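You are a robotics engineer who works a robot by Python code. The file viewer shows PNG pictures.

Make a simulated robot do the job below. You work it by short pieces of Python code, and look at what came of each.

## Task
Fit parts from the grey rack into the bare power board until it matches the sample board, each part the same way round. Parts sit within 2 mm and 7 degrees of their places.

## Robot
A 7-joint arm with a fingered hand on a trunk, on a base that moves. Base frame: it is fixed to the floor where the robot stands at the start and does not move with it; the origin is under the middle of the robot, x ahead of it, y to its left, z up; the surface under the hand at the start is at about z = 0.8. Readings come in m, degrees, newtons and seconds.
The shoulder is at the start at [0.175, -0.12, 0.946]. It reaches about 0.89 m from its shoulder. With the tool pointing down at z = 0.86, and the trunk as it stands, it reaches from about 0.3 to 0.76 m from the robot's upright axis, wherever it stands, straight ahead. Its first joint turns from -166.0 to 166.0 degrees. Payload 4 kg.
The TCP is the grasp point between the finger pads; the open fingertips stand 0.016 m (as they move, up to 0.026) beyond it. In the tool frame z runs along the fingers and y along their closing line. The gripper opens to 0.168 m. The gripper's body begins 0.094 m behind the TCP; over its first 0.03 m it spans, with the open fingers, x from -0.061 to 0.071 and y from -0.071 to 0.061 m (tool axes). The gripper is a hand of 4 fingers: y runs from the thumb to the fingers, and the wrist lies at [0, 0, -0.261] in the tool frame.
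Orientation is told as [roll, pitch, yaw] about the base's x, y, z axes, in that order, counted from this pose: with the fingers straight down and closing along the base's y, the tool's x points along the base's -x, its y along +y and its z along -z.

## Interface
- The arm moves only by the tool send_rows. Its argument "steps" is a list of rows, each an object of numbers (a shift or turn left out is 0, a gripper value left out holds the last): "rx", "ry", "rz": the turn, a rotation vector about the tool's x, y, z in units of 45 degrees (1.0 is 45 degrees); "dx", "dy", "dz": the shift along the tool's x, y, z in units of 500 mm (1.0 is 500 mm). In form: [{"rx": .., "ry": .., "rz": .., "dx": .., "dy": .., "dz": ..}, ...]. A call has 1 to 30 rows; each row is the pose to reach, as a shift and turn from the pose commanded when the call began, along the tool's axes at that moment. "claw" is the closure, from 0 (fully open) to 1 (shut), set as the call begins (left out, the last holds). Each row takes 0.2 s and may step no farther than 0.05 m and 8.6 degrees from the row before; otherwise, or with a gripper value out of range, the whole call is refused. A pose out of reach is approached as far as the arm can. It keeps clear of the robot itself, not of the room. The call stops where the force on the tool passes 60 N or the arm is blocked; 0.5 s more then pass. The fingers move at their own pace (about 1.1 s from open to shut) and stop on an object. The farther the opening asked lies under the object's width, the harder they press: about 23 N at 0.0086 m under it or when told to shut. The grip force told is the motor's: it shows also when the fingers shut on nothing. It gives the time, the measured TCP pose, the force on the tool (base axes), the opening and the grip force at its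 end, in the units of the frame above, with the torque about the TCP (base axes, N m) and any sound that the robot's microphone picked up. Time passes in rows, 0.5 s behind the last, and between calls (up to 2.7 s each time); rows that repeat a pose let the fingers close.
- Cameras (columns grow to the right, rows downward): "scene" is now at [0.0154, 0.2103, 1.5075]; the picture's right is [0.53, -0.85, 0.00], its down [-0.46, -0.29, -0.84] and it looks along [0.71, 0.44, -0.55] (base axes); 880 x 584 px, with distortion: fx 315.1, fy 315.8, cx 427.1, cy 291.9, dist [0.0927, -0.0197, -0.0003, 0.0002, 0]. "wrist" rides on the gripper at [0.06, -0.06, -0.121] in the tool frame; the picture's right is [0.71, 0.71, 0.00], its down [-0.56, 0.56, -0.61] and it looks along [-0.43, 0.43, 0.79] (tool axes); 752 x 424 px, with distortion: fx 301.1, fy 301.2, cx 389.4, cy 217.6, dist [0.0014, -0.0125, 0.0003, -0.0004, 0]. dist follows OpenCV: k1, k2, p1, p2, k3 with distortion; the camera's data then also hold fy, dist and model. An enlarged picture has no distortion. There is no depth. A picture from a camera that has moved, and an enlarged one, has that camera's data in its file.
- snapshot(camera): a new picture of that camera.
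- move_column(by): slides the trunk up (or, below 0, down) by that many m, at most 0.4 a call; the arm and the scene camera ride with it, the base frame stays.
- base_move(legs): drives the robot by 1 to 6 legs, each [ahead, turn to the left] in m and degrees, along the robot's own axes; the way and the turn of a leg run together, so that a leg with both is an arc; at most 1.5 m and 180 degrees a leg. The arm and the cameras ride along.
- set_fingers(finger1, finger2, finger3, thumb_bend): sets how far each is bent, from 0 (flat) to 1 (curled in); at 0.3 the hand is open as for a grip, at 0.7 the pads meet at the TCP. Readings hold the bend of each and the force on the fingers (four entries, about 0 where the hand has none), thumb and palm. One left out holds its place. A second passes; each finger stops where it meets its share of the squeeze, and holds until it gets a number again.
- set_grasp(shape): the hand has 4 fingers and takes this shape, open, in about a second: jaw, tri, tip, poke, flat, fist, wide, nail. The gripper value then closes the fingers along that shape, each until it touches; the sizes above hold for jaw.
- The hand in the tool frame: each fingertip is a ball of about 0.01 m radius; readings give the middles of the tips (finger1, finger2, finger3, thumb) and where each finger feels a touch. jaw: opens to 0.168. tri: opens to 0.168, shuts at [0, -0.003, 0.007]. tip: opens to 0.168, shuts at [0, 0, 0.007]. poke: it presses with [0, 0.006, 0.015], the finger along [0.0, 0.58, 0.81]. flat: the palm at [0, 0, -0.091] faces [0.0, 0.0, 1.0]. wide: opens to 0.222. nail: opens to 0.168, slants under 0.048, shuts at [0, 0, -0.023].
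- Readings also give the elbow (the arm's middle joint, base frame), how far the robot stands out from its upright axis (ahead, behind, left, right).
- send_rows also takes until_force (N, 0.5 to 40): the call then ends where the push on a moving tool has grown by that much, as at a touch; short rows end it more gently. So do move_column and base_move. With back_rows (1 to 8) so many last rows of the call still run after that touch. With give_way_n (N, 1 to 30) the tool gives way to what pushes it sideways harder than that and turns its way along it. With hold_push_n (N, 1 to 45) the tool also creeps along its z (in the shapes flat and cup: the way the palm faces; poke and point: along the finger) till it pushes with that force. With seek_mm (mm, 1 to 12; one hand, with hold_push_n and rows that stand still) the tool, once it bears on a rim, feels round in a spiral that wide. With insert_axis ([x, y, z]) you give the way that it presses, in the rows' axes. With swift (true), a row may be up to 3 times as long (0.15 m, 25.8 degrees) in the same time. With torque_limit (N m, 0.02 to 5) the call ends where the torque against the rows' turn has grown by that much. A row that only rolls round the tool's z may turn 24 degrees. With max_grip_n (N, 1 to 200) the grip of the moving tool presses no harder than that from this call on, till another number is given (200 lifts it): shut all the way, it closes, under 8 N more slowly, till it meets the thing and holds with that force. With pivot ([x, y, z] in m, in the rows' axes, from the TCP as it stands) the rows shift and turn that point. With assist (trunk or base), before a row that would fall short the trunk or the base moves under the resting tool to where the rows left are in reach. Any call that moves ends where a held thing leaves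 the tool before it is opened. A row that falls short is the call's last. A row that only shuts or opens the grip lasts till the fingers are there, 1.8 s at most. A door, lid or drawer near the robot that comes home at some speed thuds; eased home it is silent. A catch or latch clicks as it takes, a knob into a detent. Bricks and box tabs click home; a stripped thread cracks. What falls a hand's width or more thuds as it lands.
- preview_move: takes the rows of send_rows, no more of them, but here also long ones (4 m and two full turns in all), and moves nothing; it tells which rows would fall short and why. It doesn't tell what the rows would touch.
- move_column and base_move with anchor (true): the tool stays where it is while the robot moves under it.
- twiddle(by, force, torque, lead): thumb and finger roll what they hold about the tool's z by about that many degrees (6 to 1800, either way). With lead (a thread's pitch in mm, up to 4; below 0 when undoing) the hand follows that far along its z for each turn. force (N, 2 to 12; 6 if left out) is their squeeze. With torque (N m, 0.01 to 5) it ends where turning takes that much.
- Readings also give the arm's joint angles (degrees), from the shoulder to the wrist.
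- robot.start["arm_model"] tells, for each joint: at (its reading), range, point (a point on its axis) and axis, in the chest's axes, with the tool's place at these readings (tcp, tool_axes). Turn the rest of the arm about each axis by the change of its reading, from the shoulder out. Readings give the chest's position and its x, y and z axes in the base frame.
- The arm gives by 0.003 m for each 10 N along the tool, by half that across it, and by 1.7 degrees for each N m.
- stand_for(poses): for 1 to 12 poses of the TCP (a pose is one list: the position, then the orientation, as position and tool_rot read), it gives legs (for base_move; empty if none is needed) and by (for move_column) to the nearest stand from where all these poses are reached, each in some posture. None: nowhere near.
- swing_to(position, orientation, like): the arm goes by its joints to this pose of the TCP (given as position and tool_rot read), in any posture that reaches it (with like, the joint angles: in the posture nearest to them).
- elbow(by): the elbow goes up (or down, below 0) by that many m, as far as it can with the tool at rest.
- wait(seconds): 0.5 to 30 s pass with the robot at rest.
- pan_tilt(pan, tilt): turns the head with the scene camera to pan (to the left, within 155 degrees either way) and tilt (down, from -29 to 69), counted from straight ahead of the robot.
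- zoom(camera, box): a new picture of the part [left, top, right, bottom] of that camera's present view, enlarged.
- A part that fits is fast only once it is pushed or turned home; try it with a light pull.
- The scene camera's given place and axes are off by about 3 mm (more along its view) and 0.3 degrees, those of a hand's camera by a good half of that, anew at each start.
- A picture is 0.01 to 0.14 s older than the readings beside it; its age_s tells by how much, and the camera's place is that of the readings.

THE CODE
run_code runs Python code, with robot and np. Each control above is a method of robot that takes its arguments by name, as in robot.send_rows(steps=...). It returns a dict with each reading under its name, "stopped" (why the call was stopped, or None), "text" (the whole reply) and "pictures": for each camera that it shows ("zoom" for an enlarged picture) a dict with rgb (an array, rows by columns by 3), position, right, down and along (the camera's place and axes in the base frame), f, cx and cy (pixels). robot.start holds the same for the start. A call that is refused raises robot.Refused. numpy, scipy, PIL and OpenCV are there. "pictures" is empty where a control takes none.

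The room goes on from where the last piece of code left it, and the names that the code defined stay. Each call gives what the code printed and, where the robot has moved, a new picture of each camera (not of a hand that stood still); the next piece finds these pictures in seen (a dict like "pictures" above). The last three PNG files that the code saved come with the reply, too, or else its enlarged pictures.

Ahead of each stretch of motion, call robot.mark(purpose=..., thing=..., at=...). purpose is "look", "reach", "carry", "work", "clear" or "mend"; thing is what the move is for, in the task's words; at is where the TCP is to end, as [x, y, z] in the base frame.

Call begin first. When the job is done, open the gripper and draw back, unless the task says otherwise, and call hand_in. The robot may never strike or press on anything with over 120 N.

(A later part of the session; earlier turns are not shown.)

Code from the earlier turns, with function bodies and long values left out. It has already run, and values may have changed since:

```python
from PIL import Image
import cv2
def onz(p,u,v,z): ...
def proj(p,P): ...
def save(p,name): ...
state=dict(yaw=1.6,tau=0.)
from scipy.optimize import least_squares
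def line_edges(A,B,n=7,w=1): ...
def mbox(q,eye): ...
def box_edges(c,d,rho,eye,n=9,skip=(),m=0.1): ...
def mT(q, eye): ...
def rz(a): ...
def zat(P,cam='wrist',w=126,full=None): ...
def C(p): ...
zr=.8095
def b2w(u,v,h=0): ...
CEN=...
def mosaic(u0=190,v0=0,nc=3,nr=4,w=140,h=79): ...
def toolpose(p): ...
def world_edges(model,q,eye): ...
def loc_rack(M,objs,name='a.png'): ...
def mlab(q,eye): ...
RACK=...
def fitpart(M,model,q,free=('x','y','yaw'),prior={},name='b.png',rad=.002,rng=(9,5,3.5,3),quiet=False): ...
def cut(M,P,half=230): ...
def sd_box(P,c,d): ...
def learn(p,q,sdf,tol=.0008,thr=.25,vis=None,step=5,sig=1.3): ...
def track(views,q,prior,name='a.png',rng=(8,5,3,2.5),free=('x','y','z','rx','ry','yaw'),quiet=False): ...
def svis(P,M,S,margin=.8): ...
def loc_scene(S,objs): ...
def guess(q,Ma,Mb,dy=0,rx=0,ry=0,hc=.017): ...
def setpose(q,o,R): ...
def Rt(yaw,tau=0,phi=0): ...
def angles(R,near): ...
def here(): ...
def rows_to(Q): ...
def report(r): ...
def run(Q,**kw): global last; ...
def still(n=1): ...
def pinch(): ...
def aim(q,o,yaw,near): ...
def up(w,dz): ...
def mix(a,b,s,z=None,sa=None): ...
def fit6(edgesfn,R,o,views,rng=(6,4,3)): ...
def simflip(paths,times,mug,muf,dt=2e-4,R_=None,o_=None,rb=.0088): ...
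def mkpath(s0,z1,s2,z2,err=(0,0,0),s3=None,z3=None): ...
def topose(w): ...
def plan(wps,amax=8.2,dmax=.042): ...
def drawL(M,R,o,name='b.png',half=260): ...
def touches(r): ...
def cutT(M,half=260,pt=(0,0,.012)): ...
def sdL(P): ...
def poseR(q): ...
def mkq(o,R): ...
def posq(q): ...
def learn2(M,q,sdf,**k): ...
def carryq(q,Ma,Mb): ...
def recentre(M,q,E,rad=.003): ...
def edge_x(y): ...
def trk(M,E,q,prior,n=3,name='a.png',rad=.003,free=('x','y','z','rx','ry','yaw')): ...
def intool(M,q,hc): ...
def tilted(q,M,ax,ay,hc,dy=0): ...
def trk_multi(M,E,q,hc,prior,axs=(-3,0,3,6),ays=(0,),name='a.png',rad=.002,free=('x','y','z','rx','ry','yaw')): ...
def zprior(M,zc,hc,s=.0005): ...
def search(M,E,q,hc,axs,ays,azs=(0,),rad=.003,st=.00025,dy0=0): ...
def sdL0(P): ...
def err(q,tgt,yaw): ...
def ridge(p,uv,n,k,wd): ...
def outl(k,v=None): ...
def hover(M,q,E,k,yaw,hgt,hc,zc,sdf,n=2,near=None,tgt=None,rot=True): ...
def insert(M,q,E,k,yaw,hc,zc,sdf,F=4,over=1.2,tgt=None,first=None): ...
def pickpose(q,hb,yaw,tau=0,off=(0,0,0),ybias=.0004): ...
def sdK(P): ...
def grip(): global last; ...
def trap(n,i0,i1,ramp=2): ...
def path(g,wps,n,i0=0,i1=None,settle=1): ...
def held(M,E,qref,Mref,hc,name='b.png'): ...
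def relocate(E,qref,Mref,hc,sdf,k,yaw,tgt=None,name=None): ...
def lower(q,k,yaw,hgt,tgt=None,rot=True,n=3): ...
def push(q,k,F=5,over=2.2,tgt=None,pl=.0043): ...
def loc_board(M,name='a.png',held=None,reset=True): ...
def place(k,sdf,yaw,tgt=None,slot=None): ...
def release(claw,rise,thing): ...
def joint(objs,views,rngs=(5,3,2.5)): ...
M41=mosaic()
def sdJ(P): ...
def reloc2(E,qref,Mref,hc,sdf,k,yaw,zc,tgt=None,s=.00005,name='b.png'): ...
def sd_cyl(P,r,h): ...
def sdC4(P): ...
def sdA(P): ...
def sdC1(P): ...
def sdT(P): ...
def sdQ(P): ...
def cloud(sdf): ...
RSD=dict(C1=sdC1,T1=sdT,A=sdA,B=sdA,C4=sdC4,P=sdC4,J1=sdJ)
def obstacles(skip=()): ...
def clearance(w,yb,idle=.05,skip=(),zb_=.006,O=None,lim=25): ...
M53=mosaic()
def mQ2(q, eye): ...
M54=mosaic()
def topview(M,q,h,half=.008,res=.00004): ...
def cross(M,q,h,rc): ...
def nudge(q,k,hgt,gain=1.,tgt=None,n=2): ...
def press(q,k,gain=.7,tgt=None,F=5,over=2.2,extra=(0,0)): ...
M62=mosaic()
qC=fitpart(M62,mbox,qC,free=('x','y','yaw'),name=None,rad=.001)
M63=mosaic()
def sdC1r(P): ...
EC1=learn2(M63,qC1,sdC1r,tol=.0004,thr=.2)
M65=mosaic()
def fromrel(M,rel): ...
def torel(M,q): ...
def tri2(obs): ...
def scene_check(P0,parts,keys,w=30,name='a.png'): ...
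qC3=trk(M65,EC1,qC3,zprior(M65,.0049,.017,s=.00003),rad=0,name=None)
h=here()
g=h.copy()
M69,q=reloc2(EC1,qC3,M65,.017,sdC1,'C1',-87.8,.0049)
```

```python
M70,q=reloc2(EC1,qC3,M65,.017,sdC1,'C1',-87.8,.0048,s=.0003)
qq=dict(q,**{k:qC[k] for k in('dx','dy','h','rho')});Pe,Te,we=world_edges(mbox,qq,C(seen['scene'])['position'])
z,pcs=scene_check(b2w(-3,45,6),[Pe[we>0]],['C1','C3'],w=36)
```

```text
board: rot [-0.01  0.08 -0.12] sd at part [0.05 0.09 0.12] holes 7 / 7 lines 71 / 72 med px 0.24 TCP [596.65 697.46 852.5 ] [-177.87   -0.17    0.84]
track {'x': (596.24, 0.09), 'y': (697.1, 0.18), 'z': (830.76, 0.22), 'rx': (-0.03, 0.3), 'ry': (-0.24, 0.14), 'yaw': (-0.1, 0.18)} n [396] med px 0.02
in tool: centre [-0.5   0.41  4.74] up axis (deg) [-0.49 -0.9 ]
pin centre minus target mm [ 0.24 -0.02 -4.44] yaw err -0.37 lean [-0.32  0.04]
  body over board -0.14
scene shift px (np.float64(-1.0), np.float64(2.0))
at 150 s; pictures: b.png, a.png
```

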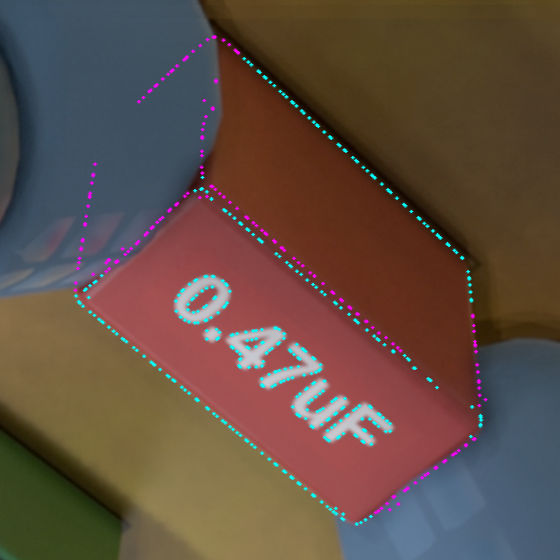

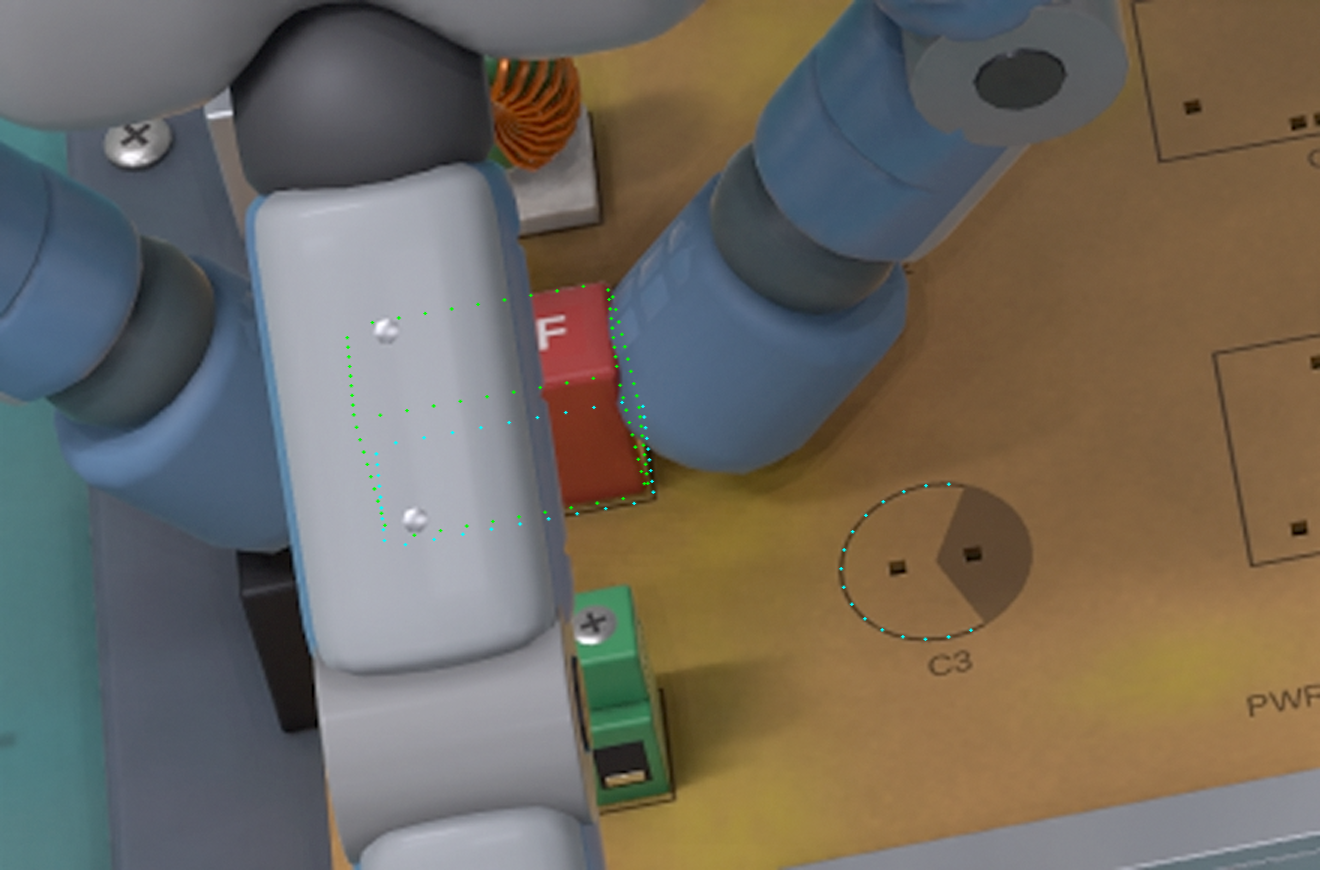

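```python
place('C1',sdC1,-87.8)
qT=RACK['T1'][1]
def drawT(M,q,par,name=None):
    bx,by,z0,z1,rho=par;E=box_edges((0,0,(z0+z1)/2),(bx,by,z1-z0),rho,poseR(q).T@(C(M)['position']-posq(q)),skip=('in',),m=.2)
    P=np.array([e[0] for e in E if e[2]>0])@poseR(q).T+posq(q);uv=proj(C(M),P);c=proj(C(M),posq(q)+[0,0,.012])[0].astype(int);h=210
    im=cv2.resize((255*(M['rgb'][c[1]-h:c[1]+h,c[0]-h:c[0]+h]/255.)**.7).astype(np.uint8),None,fx=1.2,fy=1.2,interpolation=cv2.INTER_CUBIC)
    for a in (uv-c+h)*1.2: cv2.circle(im,tuple(np.round(a*16).astype(int).tolist()),18,(0,255,255),-1,cv2.LINE_AA,4)
    return im
# fit the yellow silhouette
def sdbob(P,p): return sd_box(P,[0,0,(p[2]+p[3])/2],[p[0]-2*p[4],p[1]-2*p[4],p[3]-p[2]-2*p[4]])-p[4]
def rend(M,q,p,uv):
    pc=C(M);A=np.array([pc['right'],pc['down'],pc['along']]).T;R=poseR(q);D=(np.c_[(uv-[pc['cx'],pc['cy']])/pc['f'],np.ones(len(uv))]@A.T)@R;e=R.T@(pc['position']-posq(q));z0=(posq(q)-pc['position'])@pc['along']
    zs=np.arange(z0-.035,z0+.012,.0005);G=e+D[:,None]*zs[None,:,None];return sdbob(G,p).min(1),sd_box(G,[0,0,.0125],[.031,.012,.026]).min(1)
obs=[]
for M in (M41,M53,M54,M62,M63):
    c=M['rgb'].astype(np.float32);y=((c[...,0]+c[...,1])/2-c[...,2]*1.6>4).astype(np.uint8);y=cv2.morphologyEx(y,cv2.MORPH_OPEN,np.ones((3,3),np.uint8))
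    cs_,_=cv2.findContours(y,cv2.RETR_EXTERNAL,cv2.CHAIN_APPROX_NONE);uv=np.vstack([c_[:,0] for c_ in cs_ if len(c_)>60])[::6].astype(float);c0=proj(C(M),posq(qT)+[0,0,.012])[0];uv=uv[np.linalg.norm(uv-c0,axis=1)<200]
    d,dc=rend(M,qT,[.021,.023,.005,.020,.003],uv);k=(dc>.0003)&(np.abs(d)<.002);obs.append((M,uv[k]));print(k.sum())
s=least_squares(lambda p:np.concatenate([rend(M,qT,p/1e3,uv)[0] for M,uv in obs])*1e3,[21,23,5,20,3.],loss='soft_l1',f_scale=.15,diff_step=1e-3);print(s.x,np.median(np.abs(s.fun)));bob=s.x/1e3
save(np.hstack([drawT(M,qT,bob) for M in (M41,M54,M63)]),'a.png')
```

```text
106
19
19
91
98
[20.9825 23.0087  2.9746 19.4733  3.185 ] 0.055644187882052026
Traceback (most recent call last):
  File "code162", line 20, in <module>
    save(np.hstack([drawT(M,qT,bob) for M in (M41,M54,M63)]),'a.png')
         ~~~~~~~~~^^^^^^^^^^^^^^^^^^^^^^^^^^^^^^^^^^^^^^^^^^
ValueError: all the input array dimensions except for the concatenation axis must match exactly, but along dimension 0, the array at index 0 has size 504 and the array at index 1 has size 414
at 150 s; pictures: none, as the robot has not moved
```

```python
def sdT(P): return np.minimum(np.minimum(sd_box(P,[0,0,.0124],[.030,.011,.0248]),sd_box(P,[0,0,.00125],[.026,.026,.0025])),sdbob(P,bob))
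RSD['T1']=sdT
gT=pickpose(qT,.0155,2.2,ybias=.0003)
print('pick open',clearance(gT,24.5,zb_=.007),'\n shut',clearance(gT,18,.15))
w=np.r_[b2w(*CEN['T1'],15.5+6.0),-87.8,0,0]
print('place',clearance(w,18,0),'\n open',clearance(w,24,.05,zb_=.007))
h=here();print('release',clearance(h,25,.05,zb_=.007))
sv=dict(state);state['p']=state['p']+[0,0,.030]
Q=path(up(gT,.026),[(3,.06,.897),(12,.55,.902),(22,.98,.886)],25,i0=0,i1=24,settle=1)
print([min(clearance(w,25,.05).items(),key=lambda t:t[1],default=99) for w in Q])
state.update(sv)
```

```text
pick open {'T1 pinch': 3.5} 
 shut {'T1 pinch': -3.1}
place {'K1* pinch': 21.0, 'J1* idle': 24.0, 'C1* idle': 18.9, 'board pinch': 1.5} 
 open {'K1* pinch': 21.3, 'J1* idle': 21.4, 'C1* idle': 16.0, 'board pinch': 0.6}
release {'L1* pinch': 22.3, 'J1* pinch': 22.2, 'C1* pinch': 1.8, 'board pinch': 0.3}
rows 26 step mm 20.3 deg 8.2
[('C1* pinch', 19.3), ('C1* pinch', 22.5), 99, 99, 99, 99, 99, 99, 99, 99, 99, 99, 99, 99, 99, 99, 99, 99, 99, 99, 99, 99, 99, ('T1 pinch', 20.4), ('T1 pinch', 15.8), ('T1 pinch', 15.8)]
at 150 s; pictures: none, as the robot has not moved
```

```python
gT=pickpose(qT,.016,2.2,ybias=.0003)
r=release(0.815,.030,'red capacitor C1')
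robot.mark(purpose='reach',thing='transformer T1',at=[float(v) for v in gT[:3]])
g=up(gT,.024);g[3]=1.4;g[0]+=.0015
Q=path(g,[(3,.06,.897),(12,.55,.902),(22,.98,.886)],25,i0=0,i1=24,settle=1)
r=run(Q)
```

```text
rows 4 max step mm 11.4 deg 0.0
aim [596.7 697.5 882.5] [-177.9   -0.3    1. ]
t 152.2 stop: None pos [0.5952, 0.6987, 0.8803] [-1.0, -0.1, -177.8] F [-0.1, 0.6, -0.5] T [-0.02, 0.02, -0.01] gap 0.0319 grip 0.2
  bend [0.04, 0.63, 0.05, 0.62] tips [0.0, 0.0235, 0.0058] [0.0007, -0.0248, 0.0066] ff [0.0, 0.0, 0.1, 0.0, 0.1, 0.0] []
rows 26 step mm 20.3 deg 8.2
aim [657.  384.9 856.3] [1.4 0.  0. ]
t 157.6 stop: None pos [0.6537, 0.3855, 0.8538] [0.1, 0.2, 1.2] F [-0.2, 0.3, 0.8] T [-0.03, -0.03, 0.0] gap 0.0319 grip 0.1
  bend [0.04, 0.63, 0.05, 0.62] tips [0.0, 0.0235, 0.0058] [0.0007, -0.0248, 0.0066] ff [0.1, 0.0, 0.0, 0.1, 0.0, 0.0] []
at 158 s; pictures: scene, wrist
```

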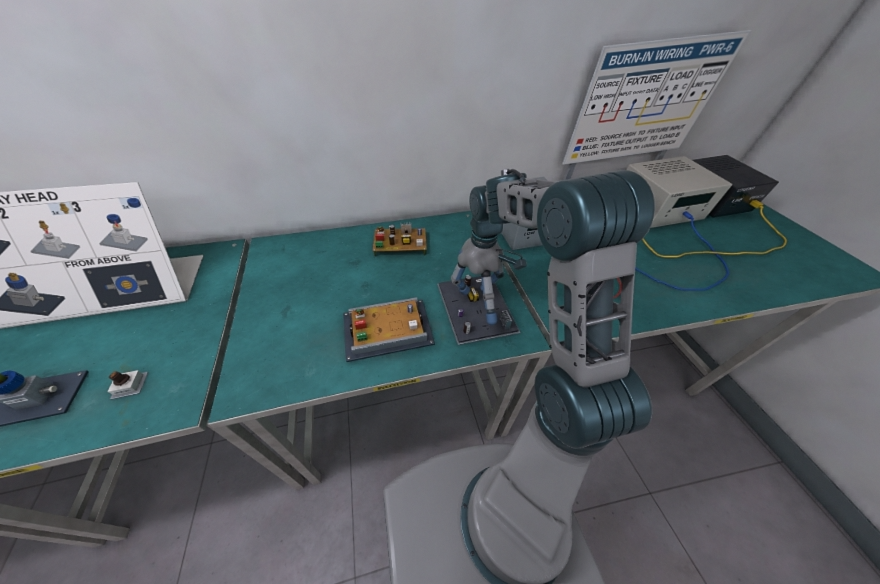

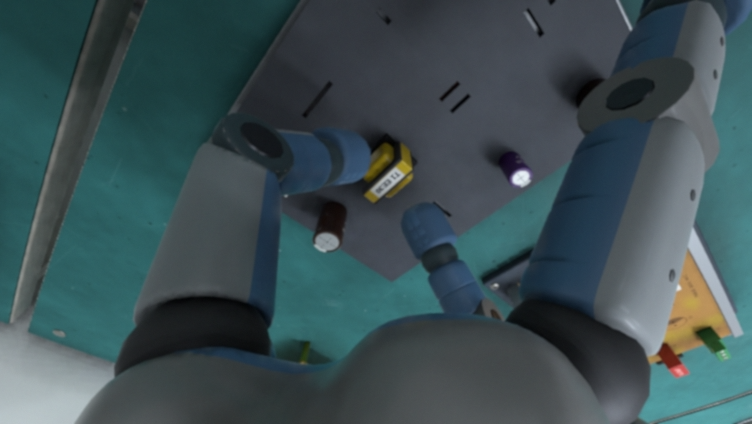

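```python
M71=mosaic();loc_rack(M71,[RACK[k] for k in RACK])
save(zat(b2w(0,50,8),cam='scene',w=56),'c.png')
Image.fromarray(M71['rgb']).resize((1100,int(1100*M71['rgb'].shape[0]/M71['rgb'].shape[1]))).save('b.png')
```

```text
located: shift [ 0.27  0.26 -0.36] rot [0.   0.05 0.16] sd [0.39 0.15 0.12] n 98 med px 0.3 TCP [653.81 384.39 854.75]
at 158 s; pictures: a.png, c.png, b.png
```

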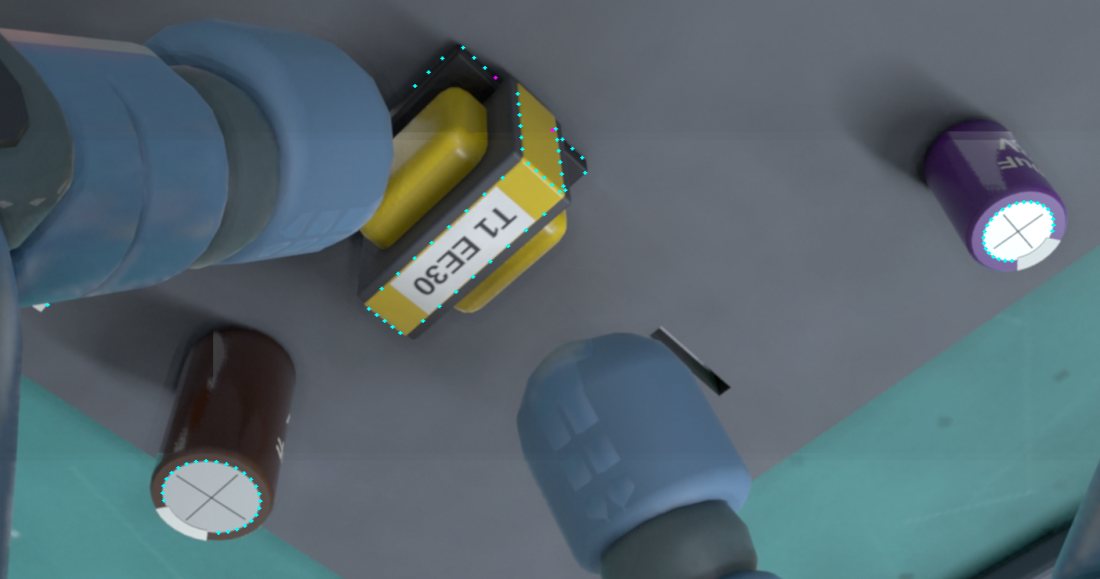

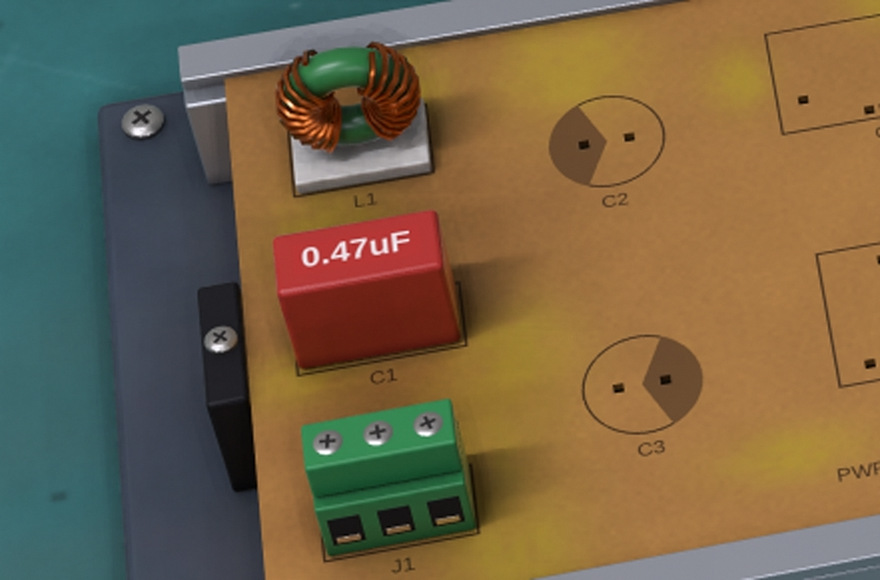

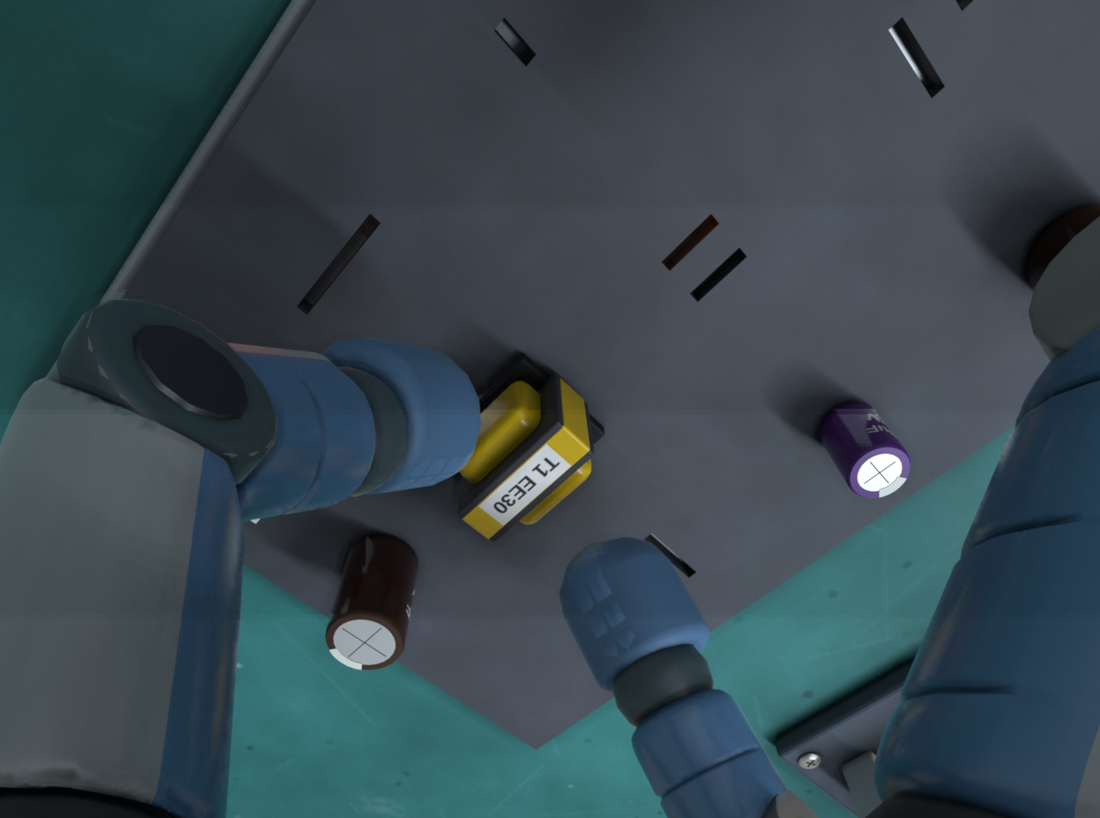

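```python
def mslot(q,eye):
    a,b=q['dx']/2,q['dy']/2;E=[]
    for s in(-1,1): E+=line_edges((-a,s*b,0),(a,s*b,0),6 if a>b else 2)+line_edges((s*a,-b,0),(s*a,b,0),2 if a>b else 6)
    return E
k=M71['rgb'].shape[1]/1100
for nm,cs_ in dict(sC4=[(496,25),(507,18),(535,55),(525,65)],sC1=[(298,304),(372,214),(380,222),(308,314)],sL1=[(662,262),(711,214),(718,222),(669,270)],sL2=[(691,293),(739,248),(746,256),(698,301)],sK1=[(889,26),(902,17),(944,88),(932,97)]).items():
    P=np.array([onz(C(M71),u*k,v*k,zr) for u,v in cs_]);c=P.mean(0);L=(P-c)@rz(2.2);d=np.abs(L).mean(0)*2
    qs=fitpart(M71,mslot,dict(x=c[0],y=c[1],z=zr,yaw=2.2,dx=d[0],dy=d[1]),free=('x','y','dx','dy'),rad=0,rng=(4,3,3),name=None);RACK[nm]=(mslot,qs)
state['p']=toolpose(M71)[0]
qT=fitpart(M71,mT,qT,free=('x','y','yaw'),name=None,rad=.0005,rng=(4,3,3))
gT=pickpose(qT,.016,2.2,ybias=.0003)
r=run(plan([(up(gT,.015),2),(gT,4)]),until_force=2.5)
```

```text
part {'x': (605.24, 0.03), 'y': (331.38, 0.05), 'dx': (2.19, 0.07), 'dy': (7.53, 0.1)} n 13 med px 0.0
part {'x': (657.31, 0.08), 'y': (333.3, 0.03), 'dx': (24.94, 0.16), 'dy': (2.54, 0.06)} n 15 med px 0.08
part {'x': (603.66, 0.05), 'y': (378.86, 0.04), 'dx': (12.47, 0.11), 'dy': (2.44, 0.07)} n 16 med px 0.04
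part {'x': (603.34, 0.06), 'y': (387.87, 0.04), 'dx': (12.43, 0.11), 'dy': (2.4, 0.07)} n 16 med px 0.0
part {'x': (556.53, 0.03), 'y': (381.66, 0.06), 'dx': (2.57, 0.05), 'dy': (14.55, 0.11)} n 16 med px 0.15
part {'x': (655.38, 0.04), 'y': (385.19, 0.03), 'yaw': (2.13, 0.18)} n 50 med px 0.28
rows 6 max step mm 4.9 deg 0.4
aim [655.4 384.9 832.3] [2.2 0.  0. ]
t 159.1 stop: None pos [0.6559, 0.3848, 0.8329] [0.1, 0.2, 1.6] F [0.2, 0.4, 0.7] T [0.02, -0.01, 0.02] gap 0.0319 grip 0.0
  bend [0.04, 0.63, 0.05, 0.62] tips [0.0, 0.0235, 0.0058] [0.0007, -0.0248, 0.0066] ff [0.0, 0.0, 0.0, 0.1, 0.0, 0.0] []
at 159 s; pictures: scene, wrist
```

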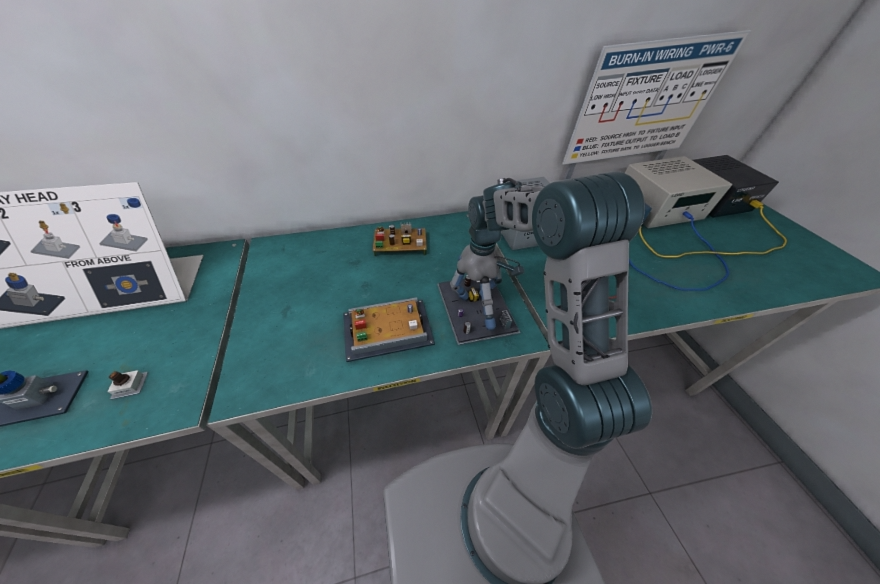

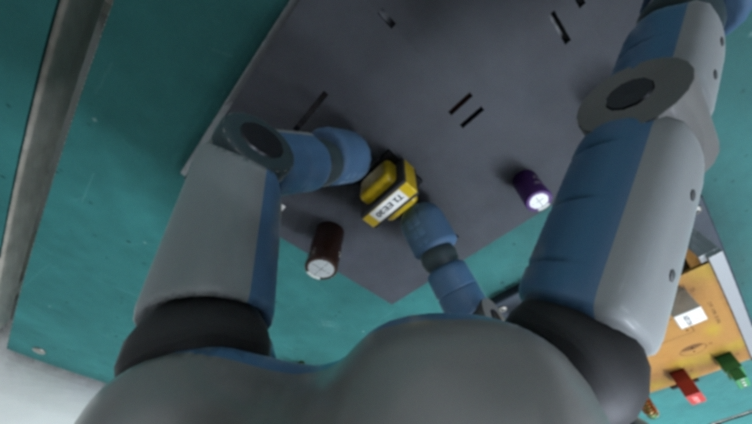

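```python
M72=mosaic();loc_rack(M72,[RACK[k] for k in RACK],name='a.png')
qT1=fitpart(M72,mT,qT,free=('x','y','yaw'),rad=.0005,rng=(4,3,3))
intool(M72,qT1,.016)
ET=learn2(M72,qT1,sdT,tol=.0004,thr=.2);print(len(ET[0]))
```

```text
located: shift [ 0.54  0.26 -0.97] rot [-0.01  0.17  0.09] sd [0.15 0.12 0.05] n 168 med px 0.25 TCP [655.03 384.47 831.83]
part {'x': (655.38, 0.04), 'y': (385.2, 0.03), 'yaw': (2.09, 0.17)} n 49 med px 0.35
in tool: centre [-0.41  0.7   5.94] up axis (deg) [0.32 0.22]
1552
at 159 s; pictures: a.png, b.png
```

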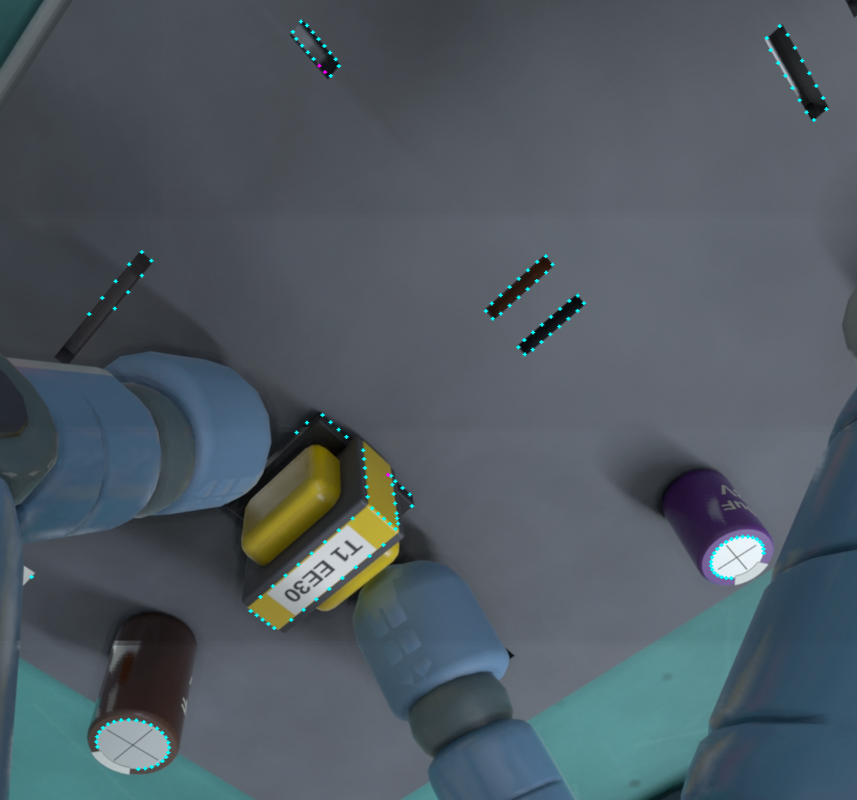

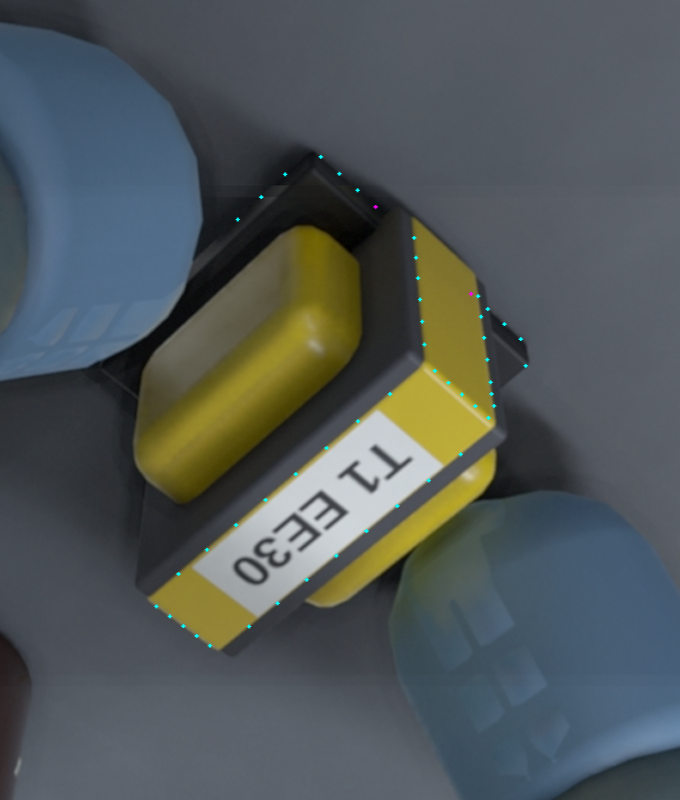

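```python
grip()
```

```text
aim [655.  384.5 831.8] [2.2 0.  0. ]
t 160.6 stop: None pos [0.6558, 0.3849, 0.8328] [0.0, 0.2, 2.2] F [0.6, -0.3, 0.2] T [0.04, 0.01, 0.01] gap 0.0224 grip 15.0
  bend [0.15, 0.66, 0.15, 0.65] tips [-0.0004, 0.0187, 0.0062] [0.0004, -0.0164, 0.005] ff [0.0, 13.2, 0.0, 0.1, 13.2, 0.1] ['mean force: [0.26, -0.15, 0.15]', 'touch: [-, [0.0005, 0.0118, 0.005], -, [-0.0002, -0.0108, 0.0055]]']
t 161.6 stop: None pos [0.6559, 0.3848, 0.8328] [0.0, 0.2, 2.2] F [-0.6, -0.2, 0.2] T [0.0, -0.01, 0.04] gap 0.1024 grip 12.5
  bend [0.12, 0.66, 0.07, 0.65] tips [0.0, 0.0177, 0.0055] [-0.0004, -0.0181, 0.0063] ff [0.1, 12.4, 0.0, 0.1, 12.4, 0.1] ['mean force: [-0.08, 0.03, 0.24]', 'touch: [-, [-0.0001, 0.012, 0.0047], -, [0.0, -0.0113, 0.0057]]']
at 162 s; pictures: scene, wrist
```

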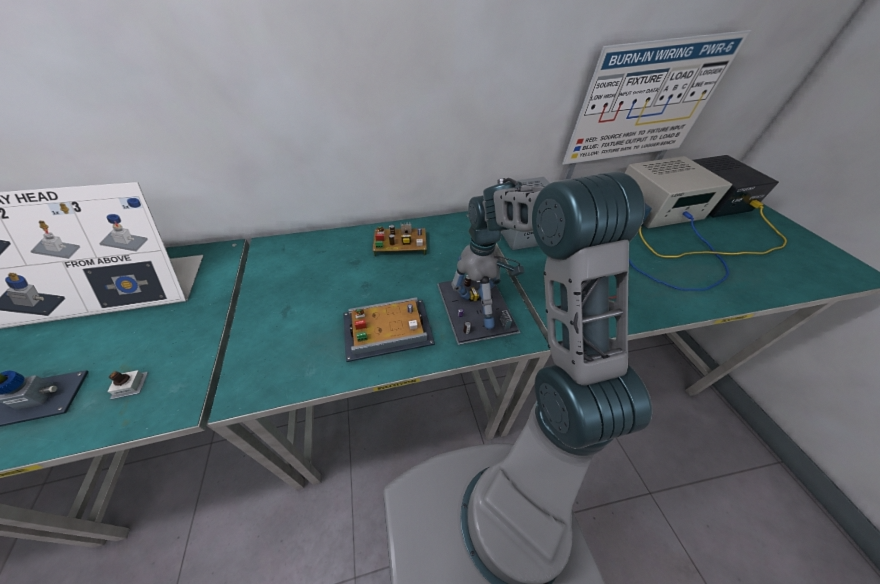

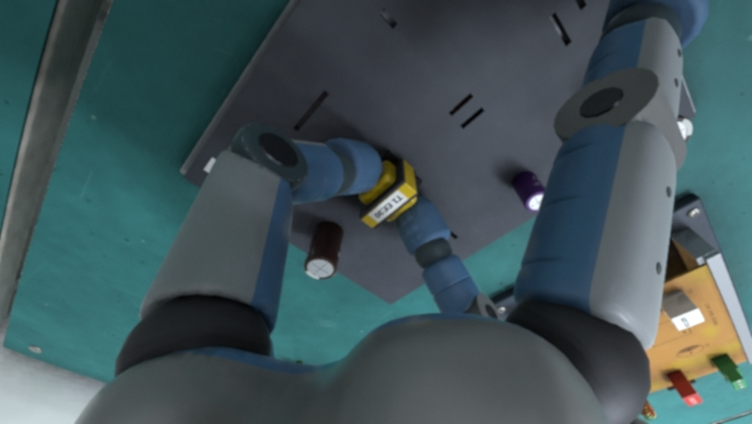

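```python
M73=mosaic();loc_rack(M73,[RACK[k] for k in RACK if k!='T1'],name=None)
q=trk(M73,ET,qT1,lambda q:(q['z']-qT1['z']-.0003)/.0005,rad=.001)
intool(M73,q,.016);qT2=q
```

```text
located: shift [ 0.5  -0.25 -0.14] rot [-0.01  0.11  0.13] sd [0.17 0.14 0.05] n 117 med px 0.25 TCP [654.98 384.52 831.7 ]
track {'x': (655.41, 0.04), 'y': (384.7, 0.05), 'z': (810.85, 0.08), 'rx': (0.15, 0.08), 'ry': (0.04, 0.06), 'yaw': (2.01, 0.06)} n [1278] med px 0.01
in tool: centre [-0.47  0.11  4.84] up axis (deg) [0.28 0.  ]
at 162 s; pictures: a.png
```

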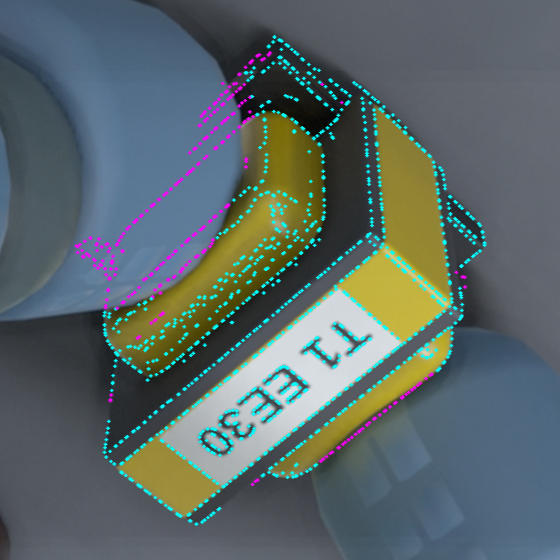

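```python
robot.mark(purpose='carry',thing='transformer T1',at=[float(v) for v in b2w(*CEN['T1'],21)])
g=aim(qT2,b2w(*CEN['T1'],9),-87.8,-87.8);print(g*[1e3,1e3,1e3,1,1,1]);g[:2]-=[.0015,.0005]
Q=path(g,[(2,0,.840),(5,.05,.885),(10,.55,.896),(15,.99,.884)],18,i0=3,i1=16,settle=2)
print([min(clearance(w,18,.15,skip=('T1',)).items(),key=lambda t:t[1],default=99) for w in Q])
r=run(Q)
```

```text
[585.2132 611.0836 860.7431 -87.6069  -0.0307   0.1557]
rows 20 step mm 29.2 deg 8.2
[99, 99, 99, 99, 99, 99, 99, 99, 99, 99, 99, ('C4* pinch', 21.6), ('C4* pinch', 23.3), 99, 99, ('C1* idle', 20.9), ('C1* idle', 13.1), ('board pinch', 9.7), ('board pinch', 9.7), ('board pinch', 9.7)]
aim [583.7 610.6 860.7] [-87.6  -0.    0.2]
t 165.7 stop: None pos [0.5844, 0.6121, 0.8619] [0.0, -0.1, -87.6] F [-1.1, 0.4, -0.3] T [-0.03, 0.03, -0.02] gap 0.1029 grip 12.2
  bend [0.11, 0.66, 0.06, 0.65] tips [0.0, 0.0177, 0.0055] [-0.0004, -0.0181, 0.0063] ff [0.0, 12.2, 0.0, 0.1, 12.1, 0.1] ['mean force: [0.13, 0.49, -0.47]', 'touch: [-, [0.0003, 0.012, 0.0047], -, [-0.0001, -0.011, 0.0055]]']
at 166 s; pictures: scene, wrist
```

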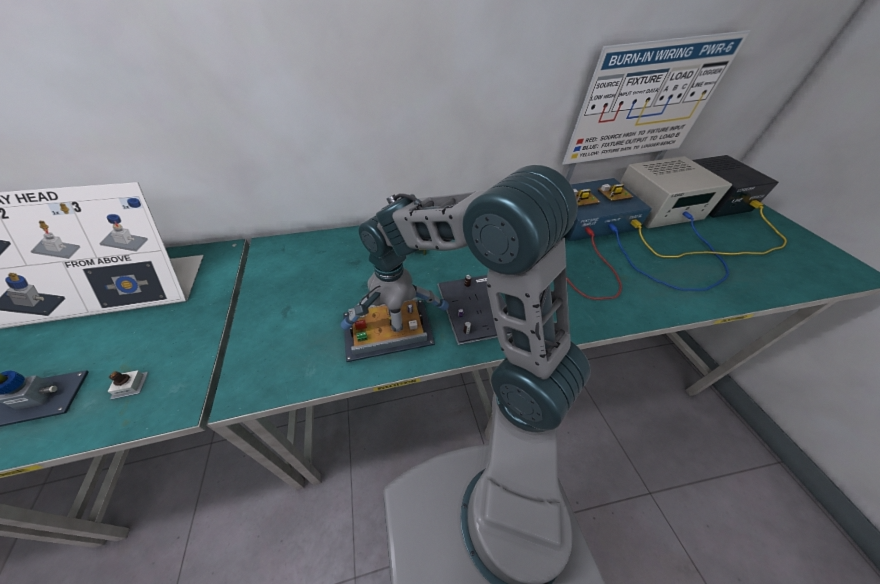

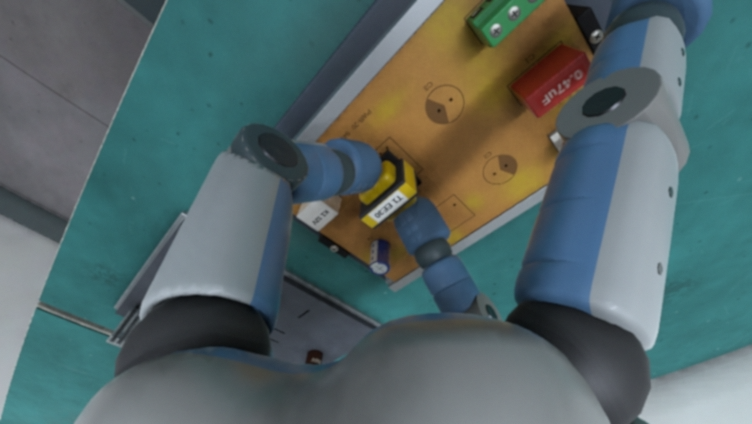

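```python
M74,q=reloc2(ET,qT2,M73,.016,sdT,'T1',-87.8,.00484,s=.0002)
save(zat(b2w(*CEN['T1'],8),cam='scene',w=50),'c.png')
loc_board(M74,held=(sdT,q),name='a.png')
```

```text
board: rot [-0.02  0.1  -0.09] sd at part [0.05 0.03 0.12] holes 5 / 5 lines 62 / 62 med px 0.25 TCP [585.86 611.63 860.99] [-87.49  -0.12  -0.  ]
track {'x': (586.12, 0.06), 'y': (610.96, 0.04), 'z': (840.16, 0.09), 'rx': (-0.13, 0.08), 'ry': (-0.29, 0.11), 'yaw': (0.02, 0.07)} n [1063] med px 0.23
in tool: centre [-0.52  0.15  4.83] up axis (deg) [ 0.43 -0.28]
pin centre minus target mm [0.8  0.28 4.96] yaw err 0.24 lean [-0.31  0.54]
  body over board 9.26
board: rot [-0.02  0.1  -0.09] sd at part [0.05 0.03 0.12] holes 5 / 5 lines 62 / 62 med px 0.25 TCP [585.86 611.63 860.99] [-87.49  -0.12  -0.  ]
at 166 s; pictures: b.png, c.png, a.png
```

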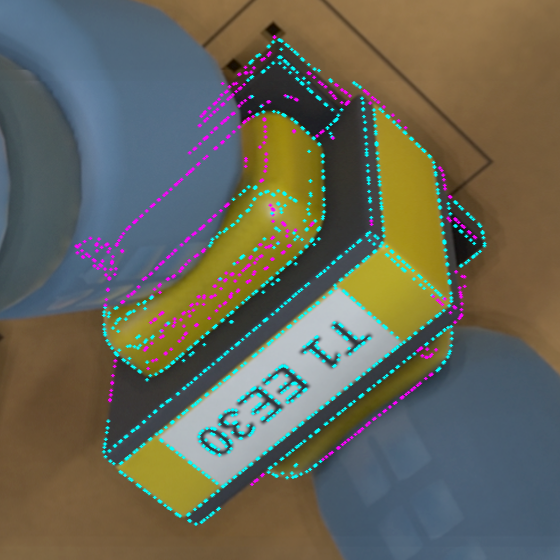

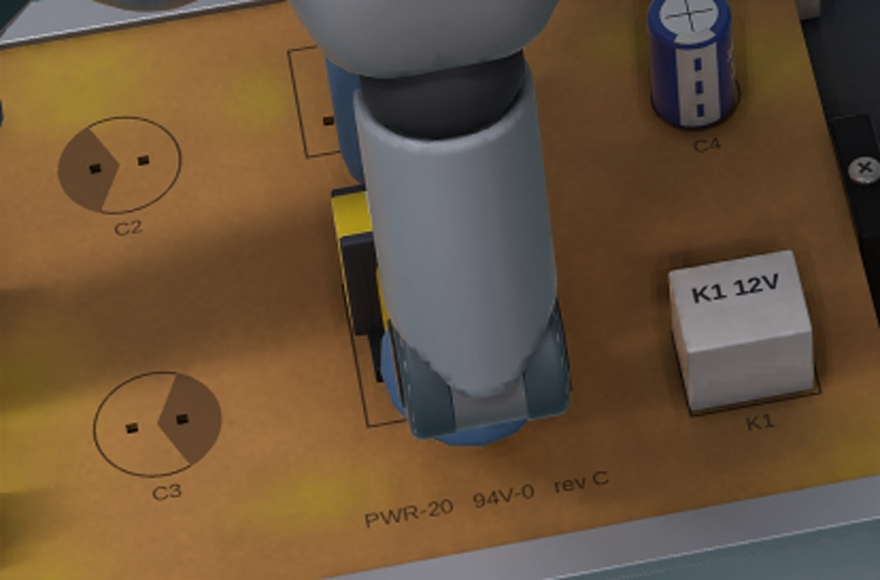

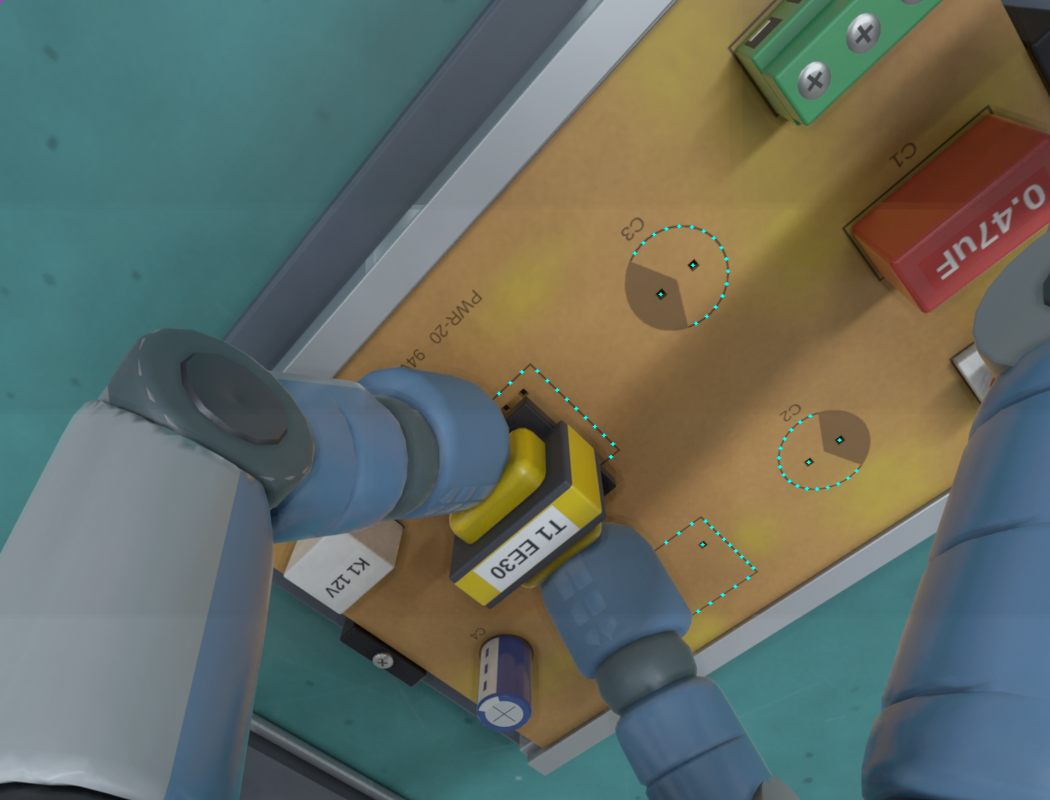

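```python
g=aim(q,b2w(*CEN['T1'],5.3),-87.8,state['a'][0]);g[0]-=.0003
r=run(np.vstack([plan([(g,3)]),[g]]))
```

```text
rows 3 max step mm 2.0 deg 0.3
aim [584.9 611.1 857. ] [-87.8   0.5   0.4]
t 166.7 stop: None pos [0.5844, 0.6102, 0.8567] [-0.4, 0.6, -88.2] F [-0.7, 0.1, 1.0] T [0.04, -0.01, -0.02] gap 0.1029 grip 12.4
  bend [0.11, 0.66, 0.06, 0.65] tips [0.0, 0.0177, 0.0055] [-0.0004, -0.0181, 0.0063] ff [0.1, 12.1, 0.0, 0.1, 12.2, 0.1] ['touch: [-, [-0.0001, 0.0117, 0.005], -, [-0.0002, -0.011, 0.0064]]']
at 167 s; pictures: scene, wrist
```

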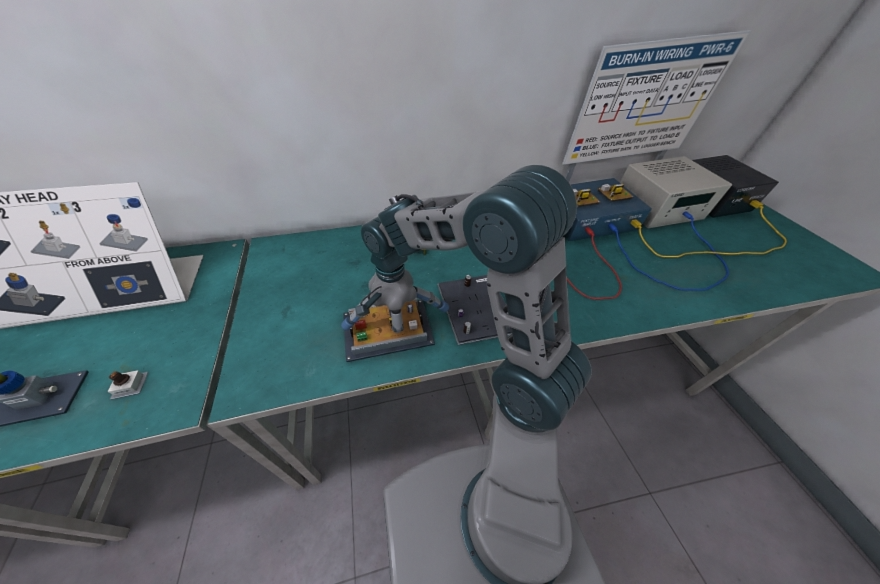

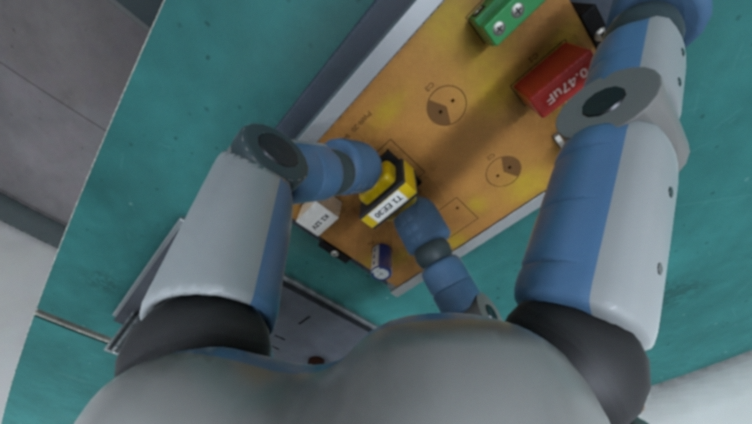

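```python
M75,q=reloc2(ET,qT2,M73,.016,sdT,'T1',-87.8,.00484,s=.0001)
```

```text
board: rot [-0.02  0.07 -0.08] sd at part [0.05 0.02 0.11] holes 5 / 5 lines 62 / 62 med px 0.24 TCP [585.93 610.64 856.94] [-87.98   0.47   0.36]
track {'x': (586.0, 0.06), 'y': (610.2, 0.04), 'z': (836.13, 0.07), 'rx': (-0.13, 0.08), 'ry': (-0.2, 0.1), 'yaw': (0.02, 0.07)} n [1077] med px 0.23
in tool: centre [-0.5   0.13  4.81] up axis (deg) [ 0.42 -0.19]
pin centre minus target mm [ 0.65 -0.43  0.93] yaw err -0.25 lean [ 0.17 -0.05]
  body over board 5.23
at 167 s; pictures: b.png
```

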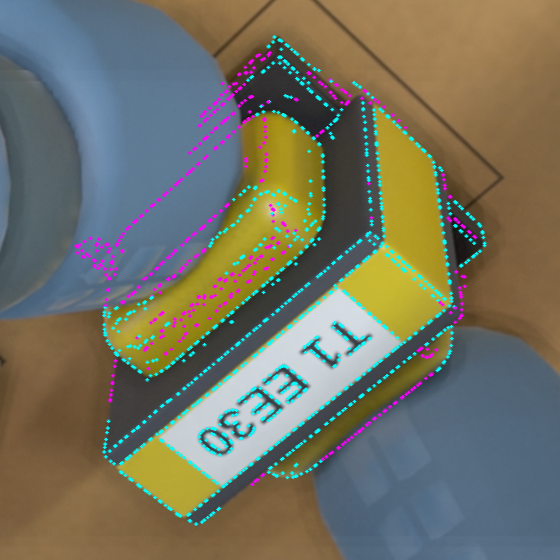

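```python
r=nudge(q,'T1',5.1,gain=.85)
```

```text
nudge [-0.55  0.37 -0.13]
aim [585.4 611.  856.8] [-87.8   0.5   0.4]
t 167.3 stop: None pos [0.5832, 0.6116, 0.8568] [-0.4, 0.6, -88.2] F [-0.6, 0.6, -0.7] T [0.03, -0.02, 0.01] gap 0.1029 grip 11.9
  bend [0.11, 0.66, 0.06, 0.65] tips [0.0, 0.0177, 0.0055] [-0.0004, -0.0181, 0.0063] ff [0.0, 12.2, 0.1, 0.1, 12.2, 0.1] ['touch: [-, [-0.0002, 0.0131, 0.0049], -, [-0.0002, -0.011, 0.006]]']
at 167 s; pictures: scene, wrist
```

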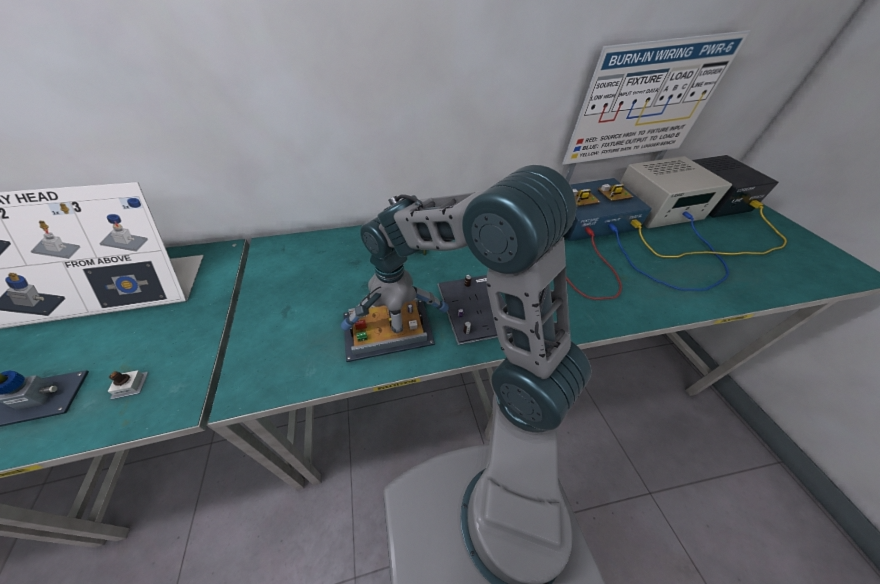

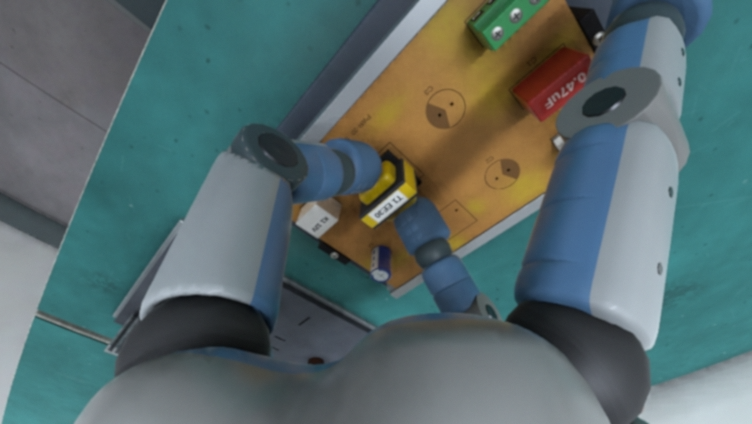

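```python
M76,q=reloc2(ET,qT2,M73,.016,sdT,'T1',-87.8,.00484,s=.0001)
```

```text
board: rot [-0.05  0.14 -0.11] sd at part [0.06 0.02 0.12] holes 5 / 5 lines 61 / 61 med px 0.24 TCP [585.03 611.96 856.84] [-87.96   0.47   0.42]
track {'x': (585.1, 0.06), 'y': (611.49, 0.04), 'z': (836.0, 0.07), 'rx': (-0.14, 0.09), 'ry': (-0.23, 0.11), 'yaw': (0.02, 0.08)} n [1053] med px 0.23
in tool: centre [-0.52  0.15  4.83] up axis (deg) [ 0.43 -0.23]
pin centre minus target mm [-0.25  0.85  0.8 ] yaw err -0.23 lean [ 0.2  -0.03]
  body over board 5.1
at 167 s; pictures: b.png
```

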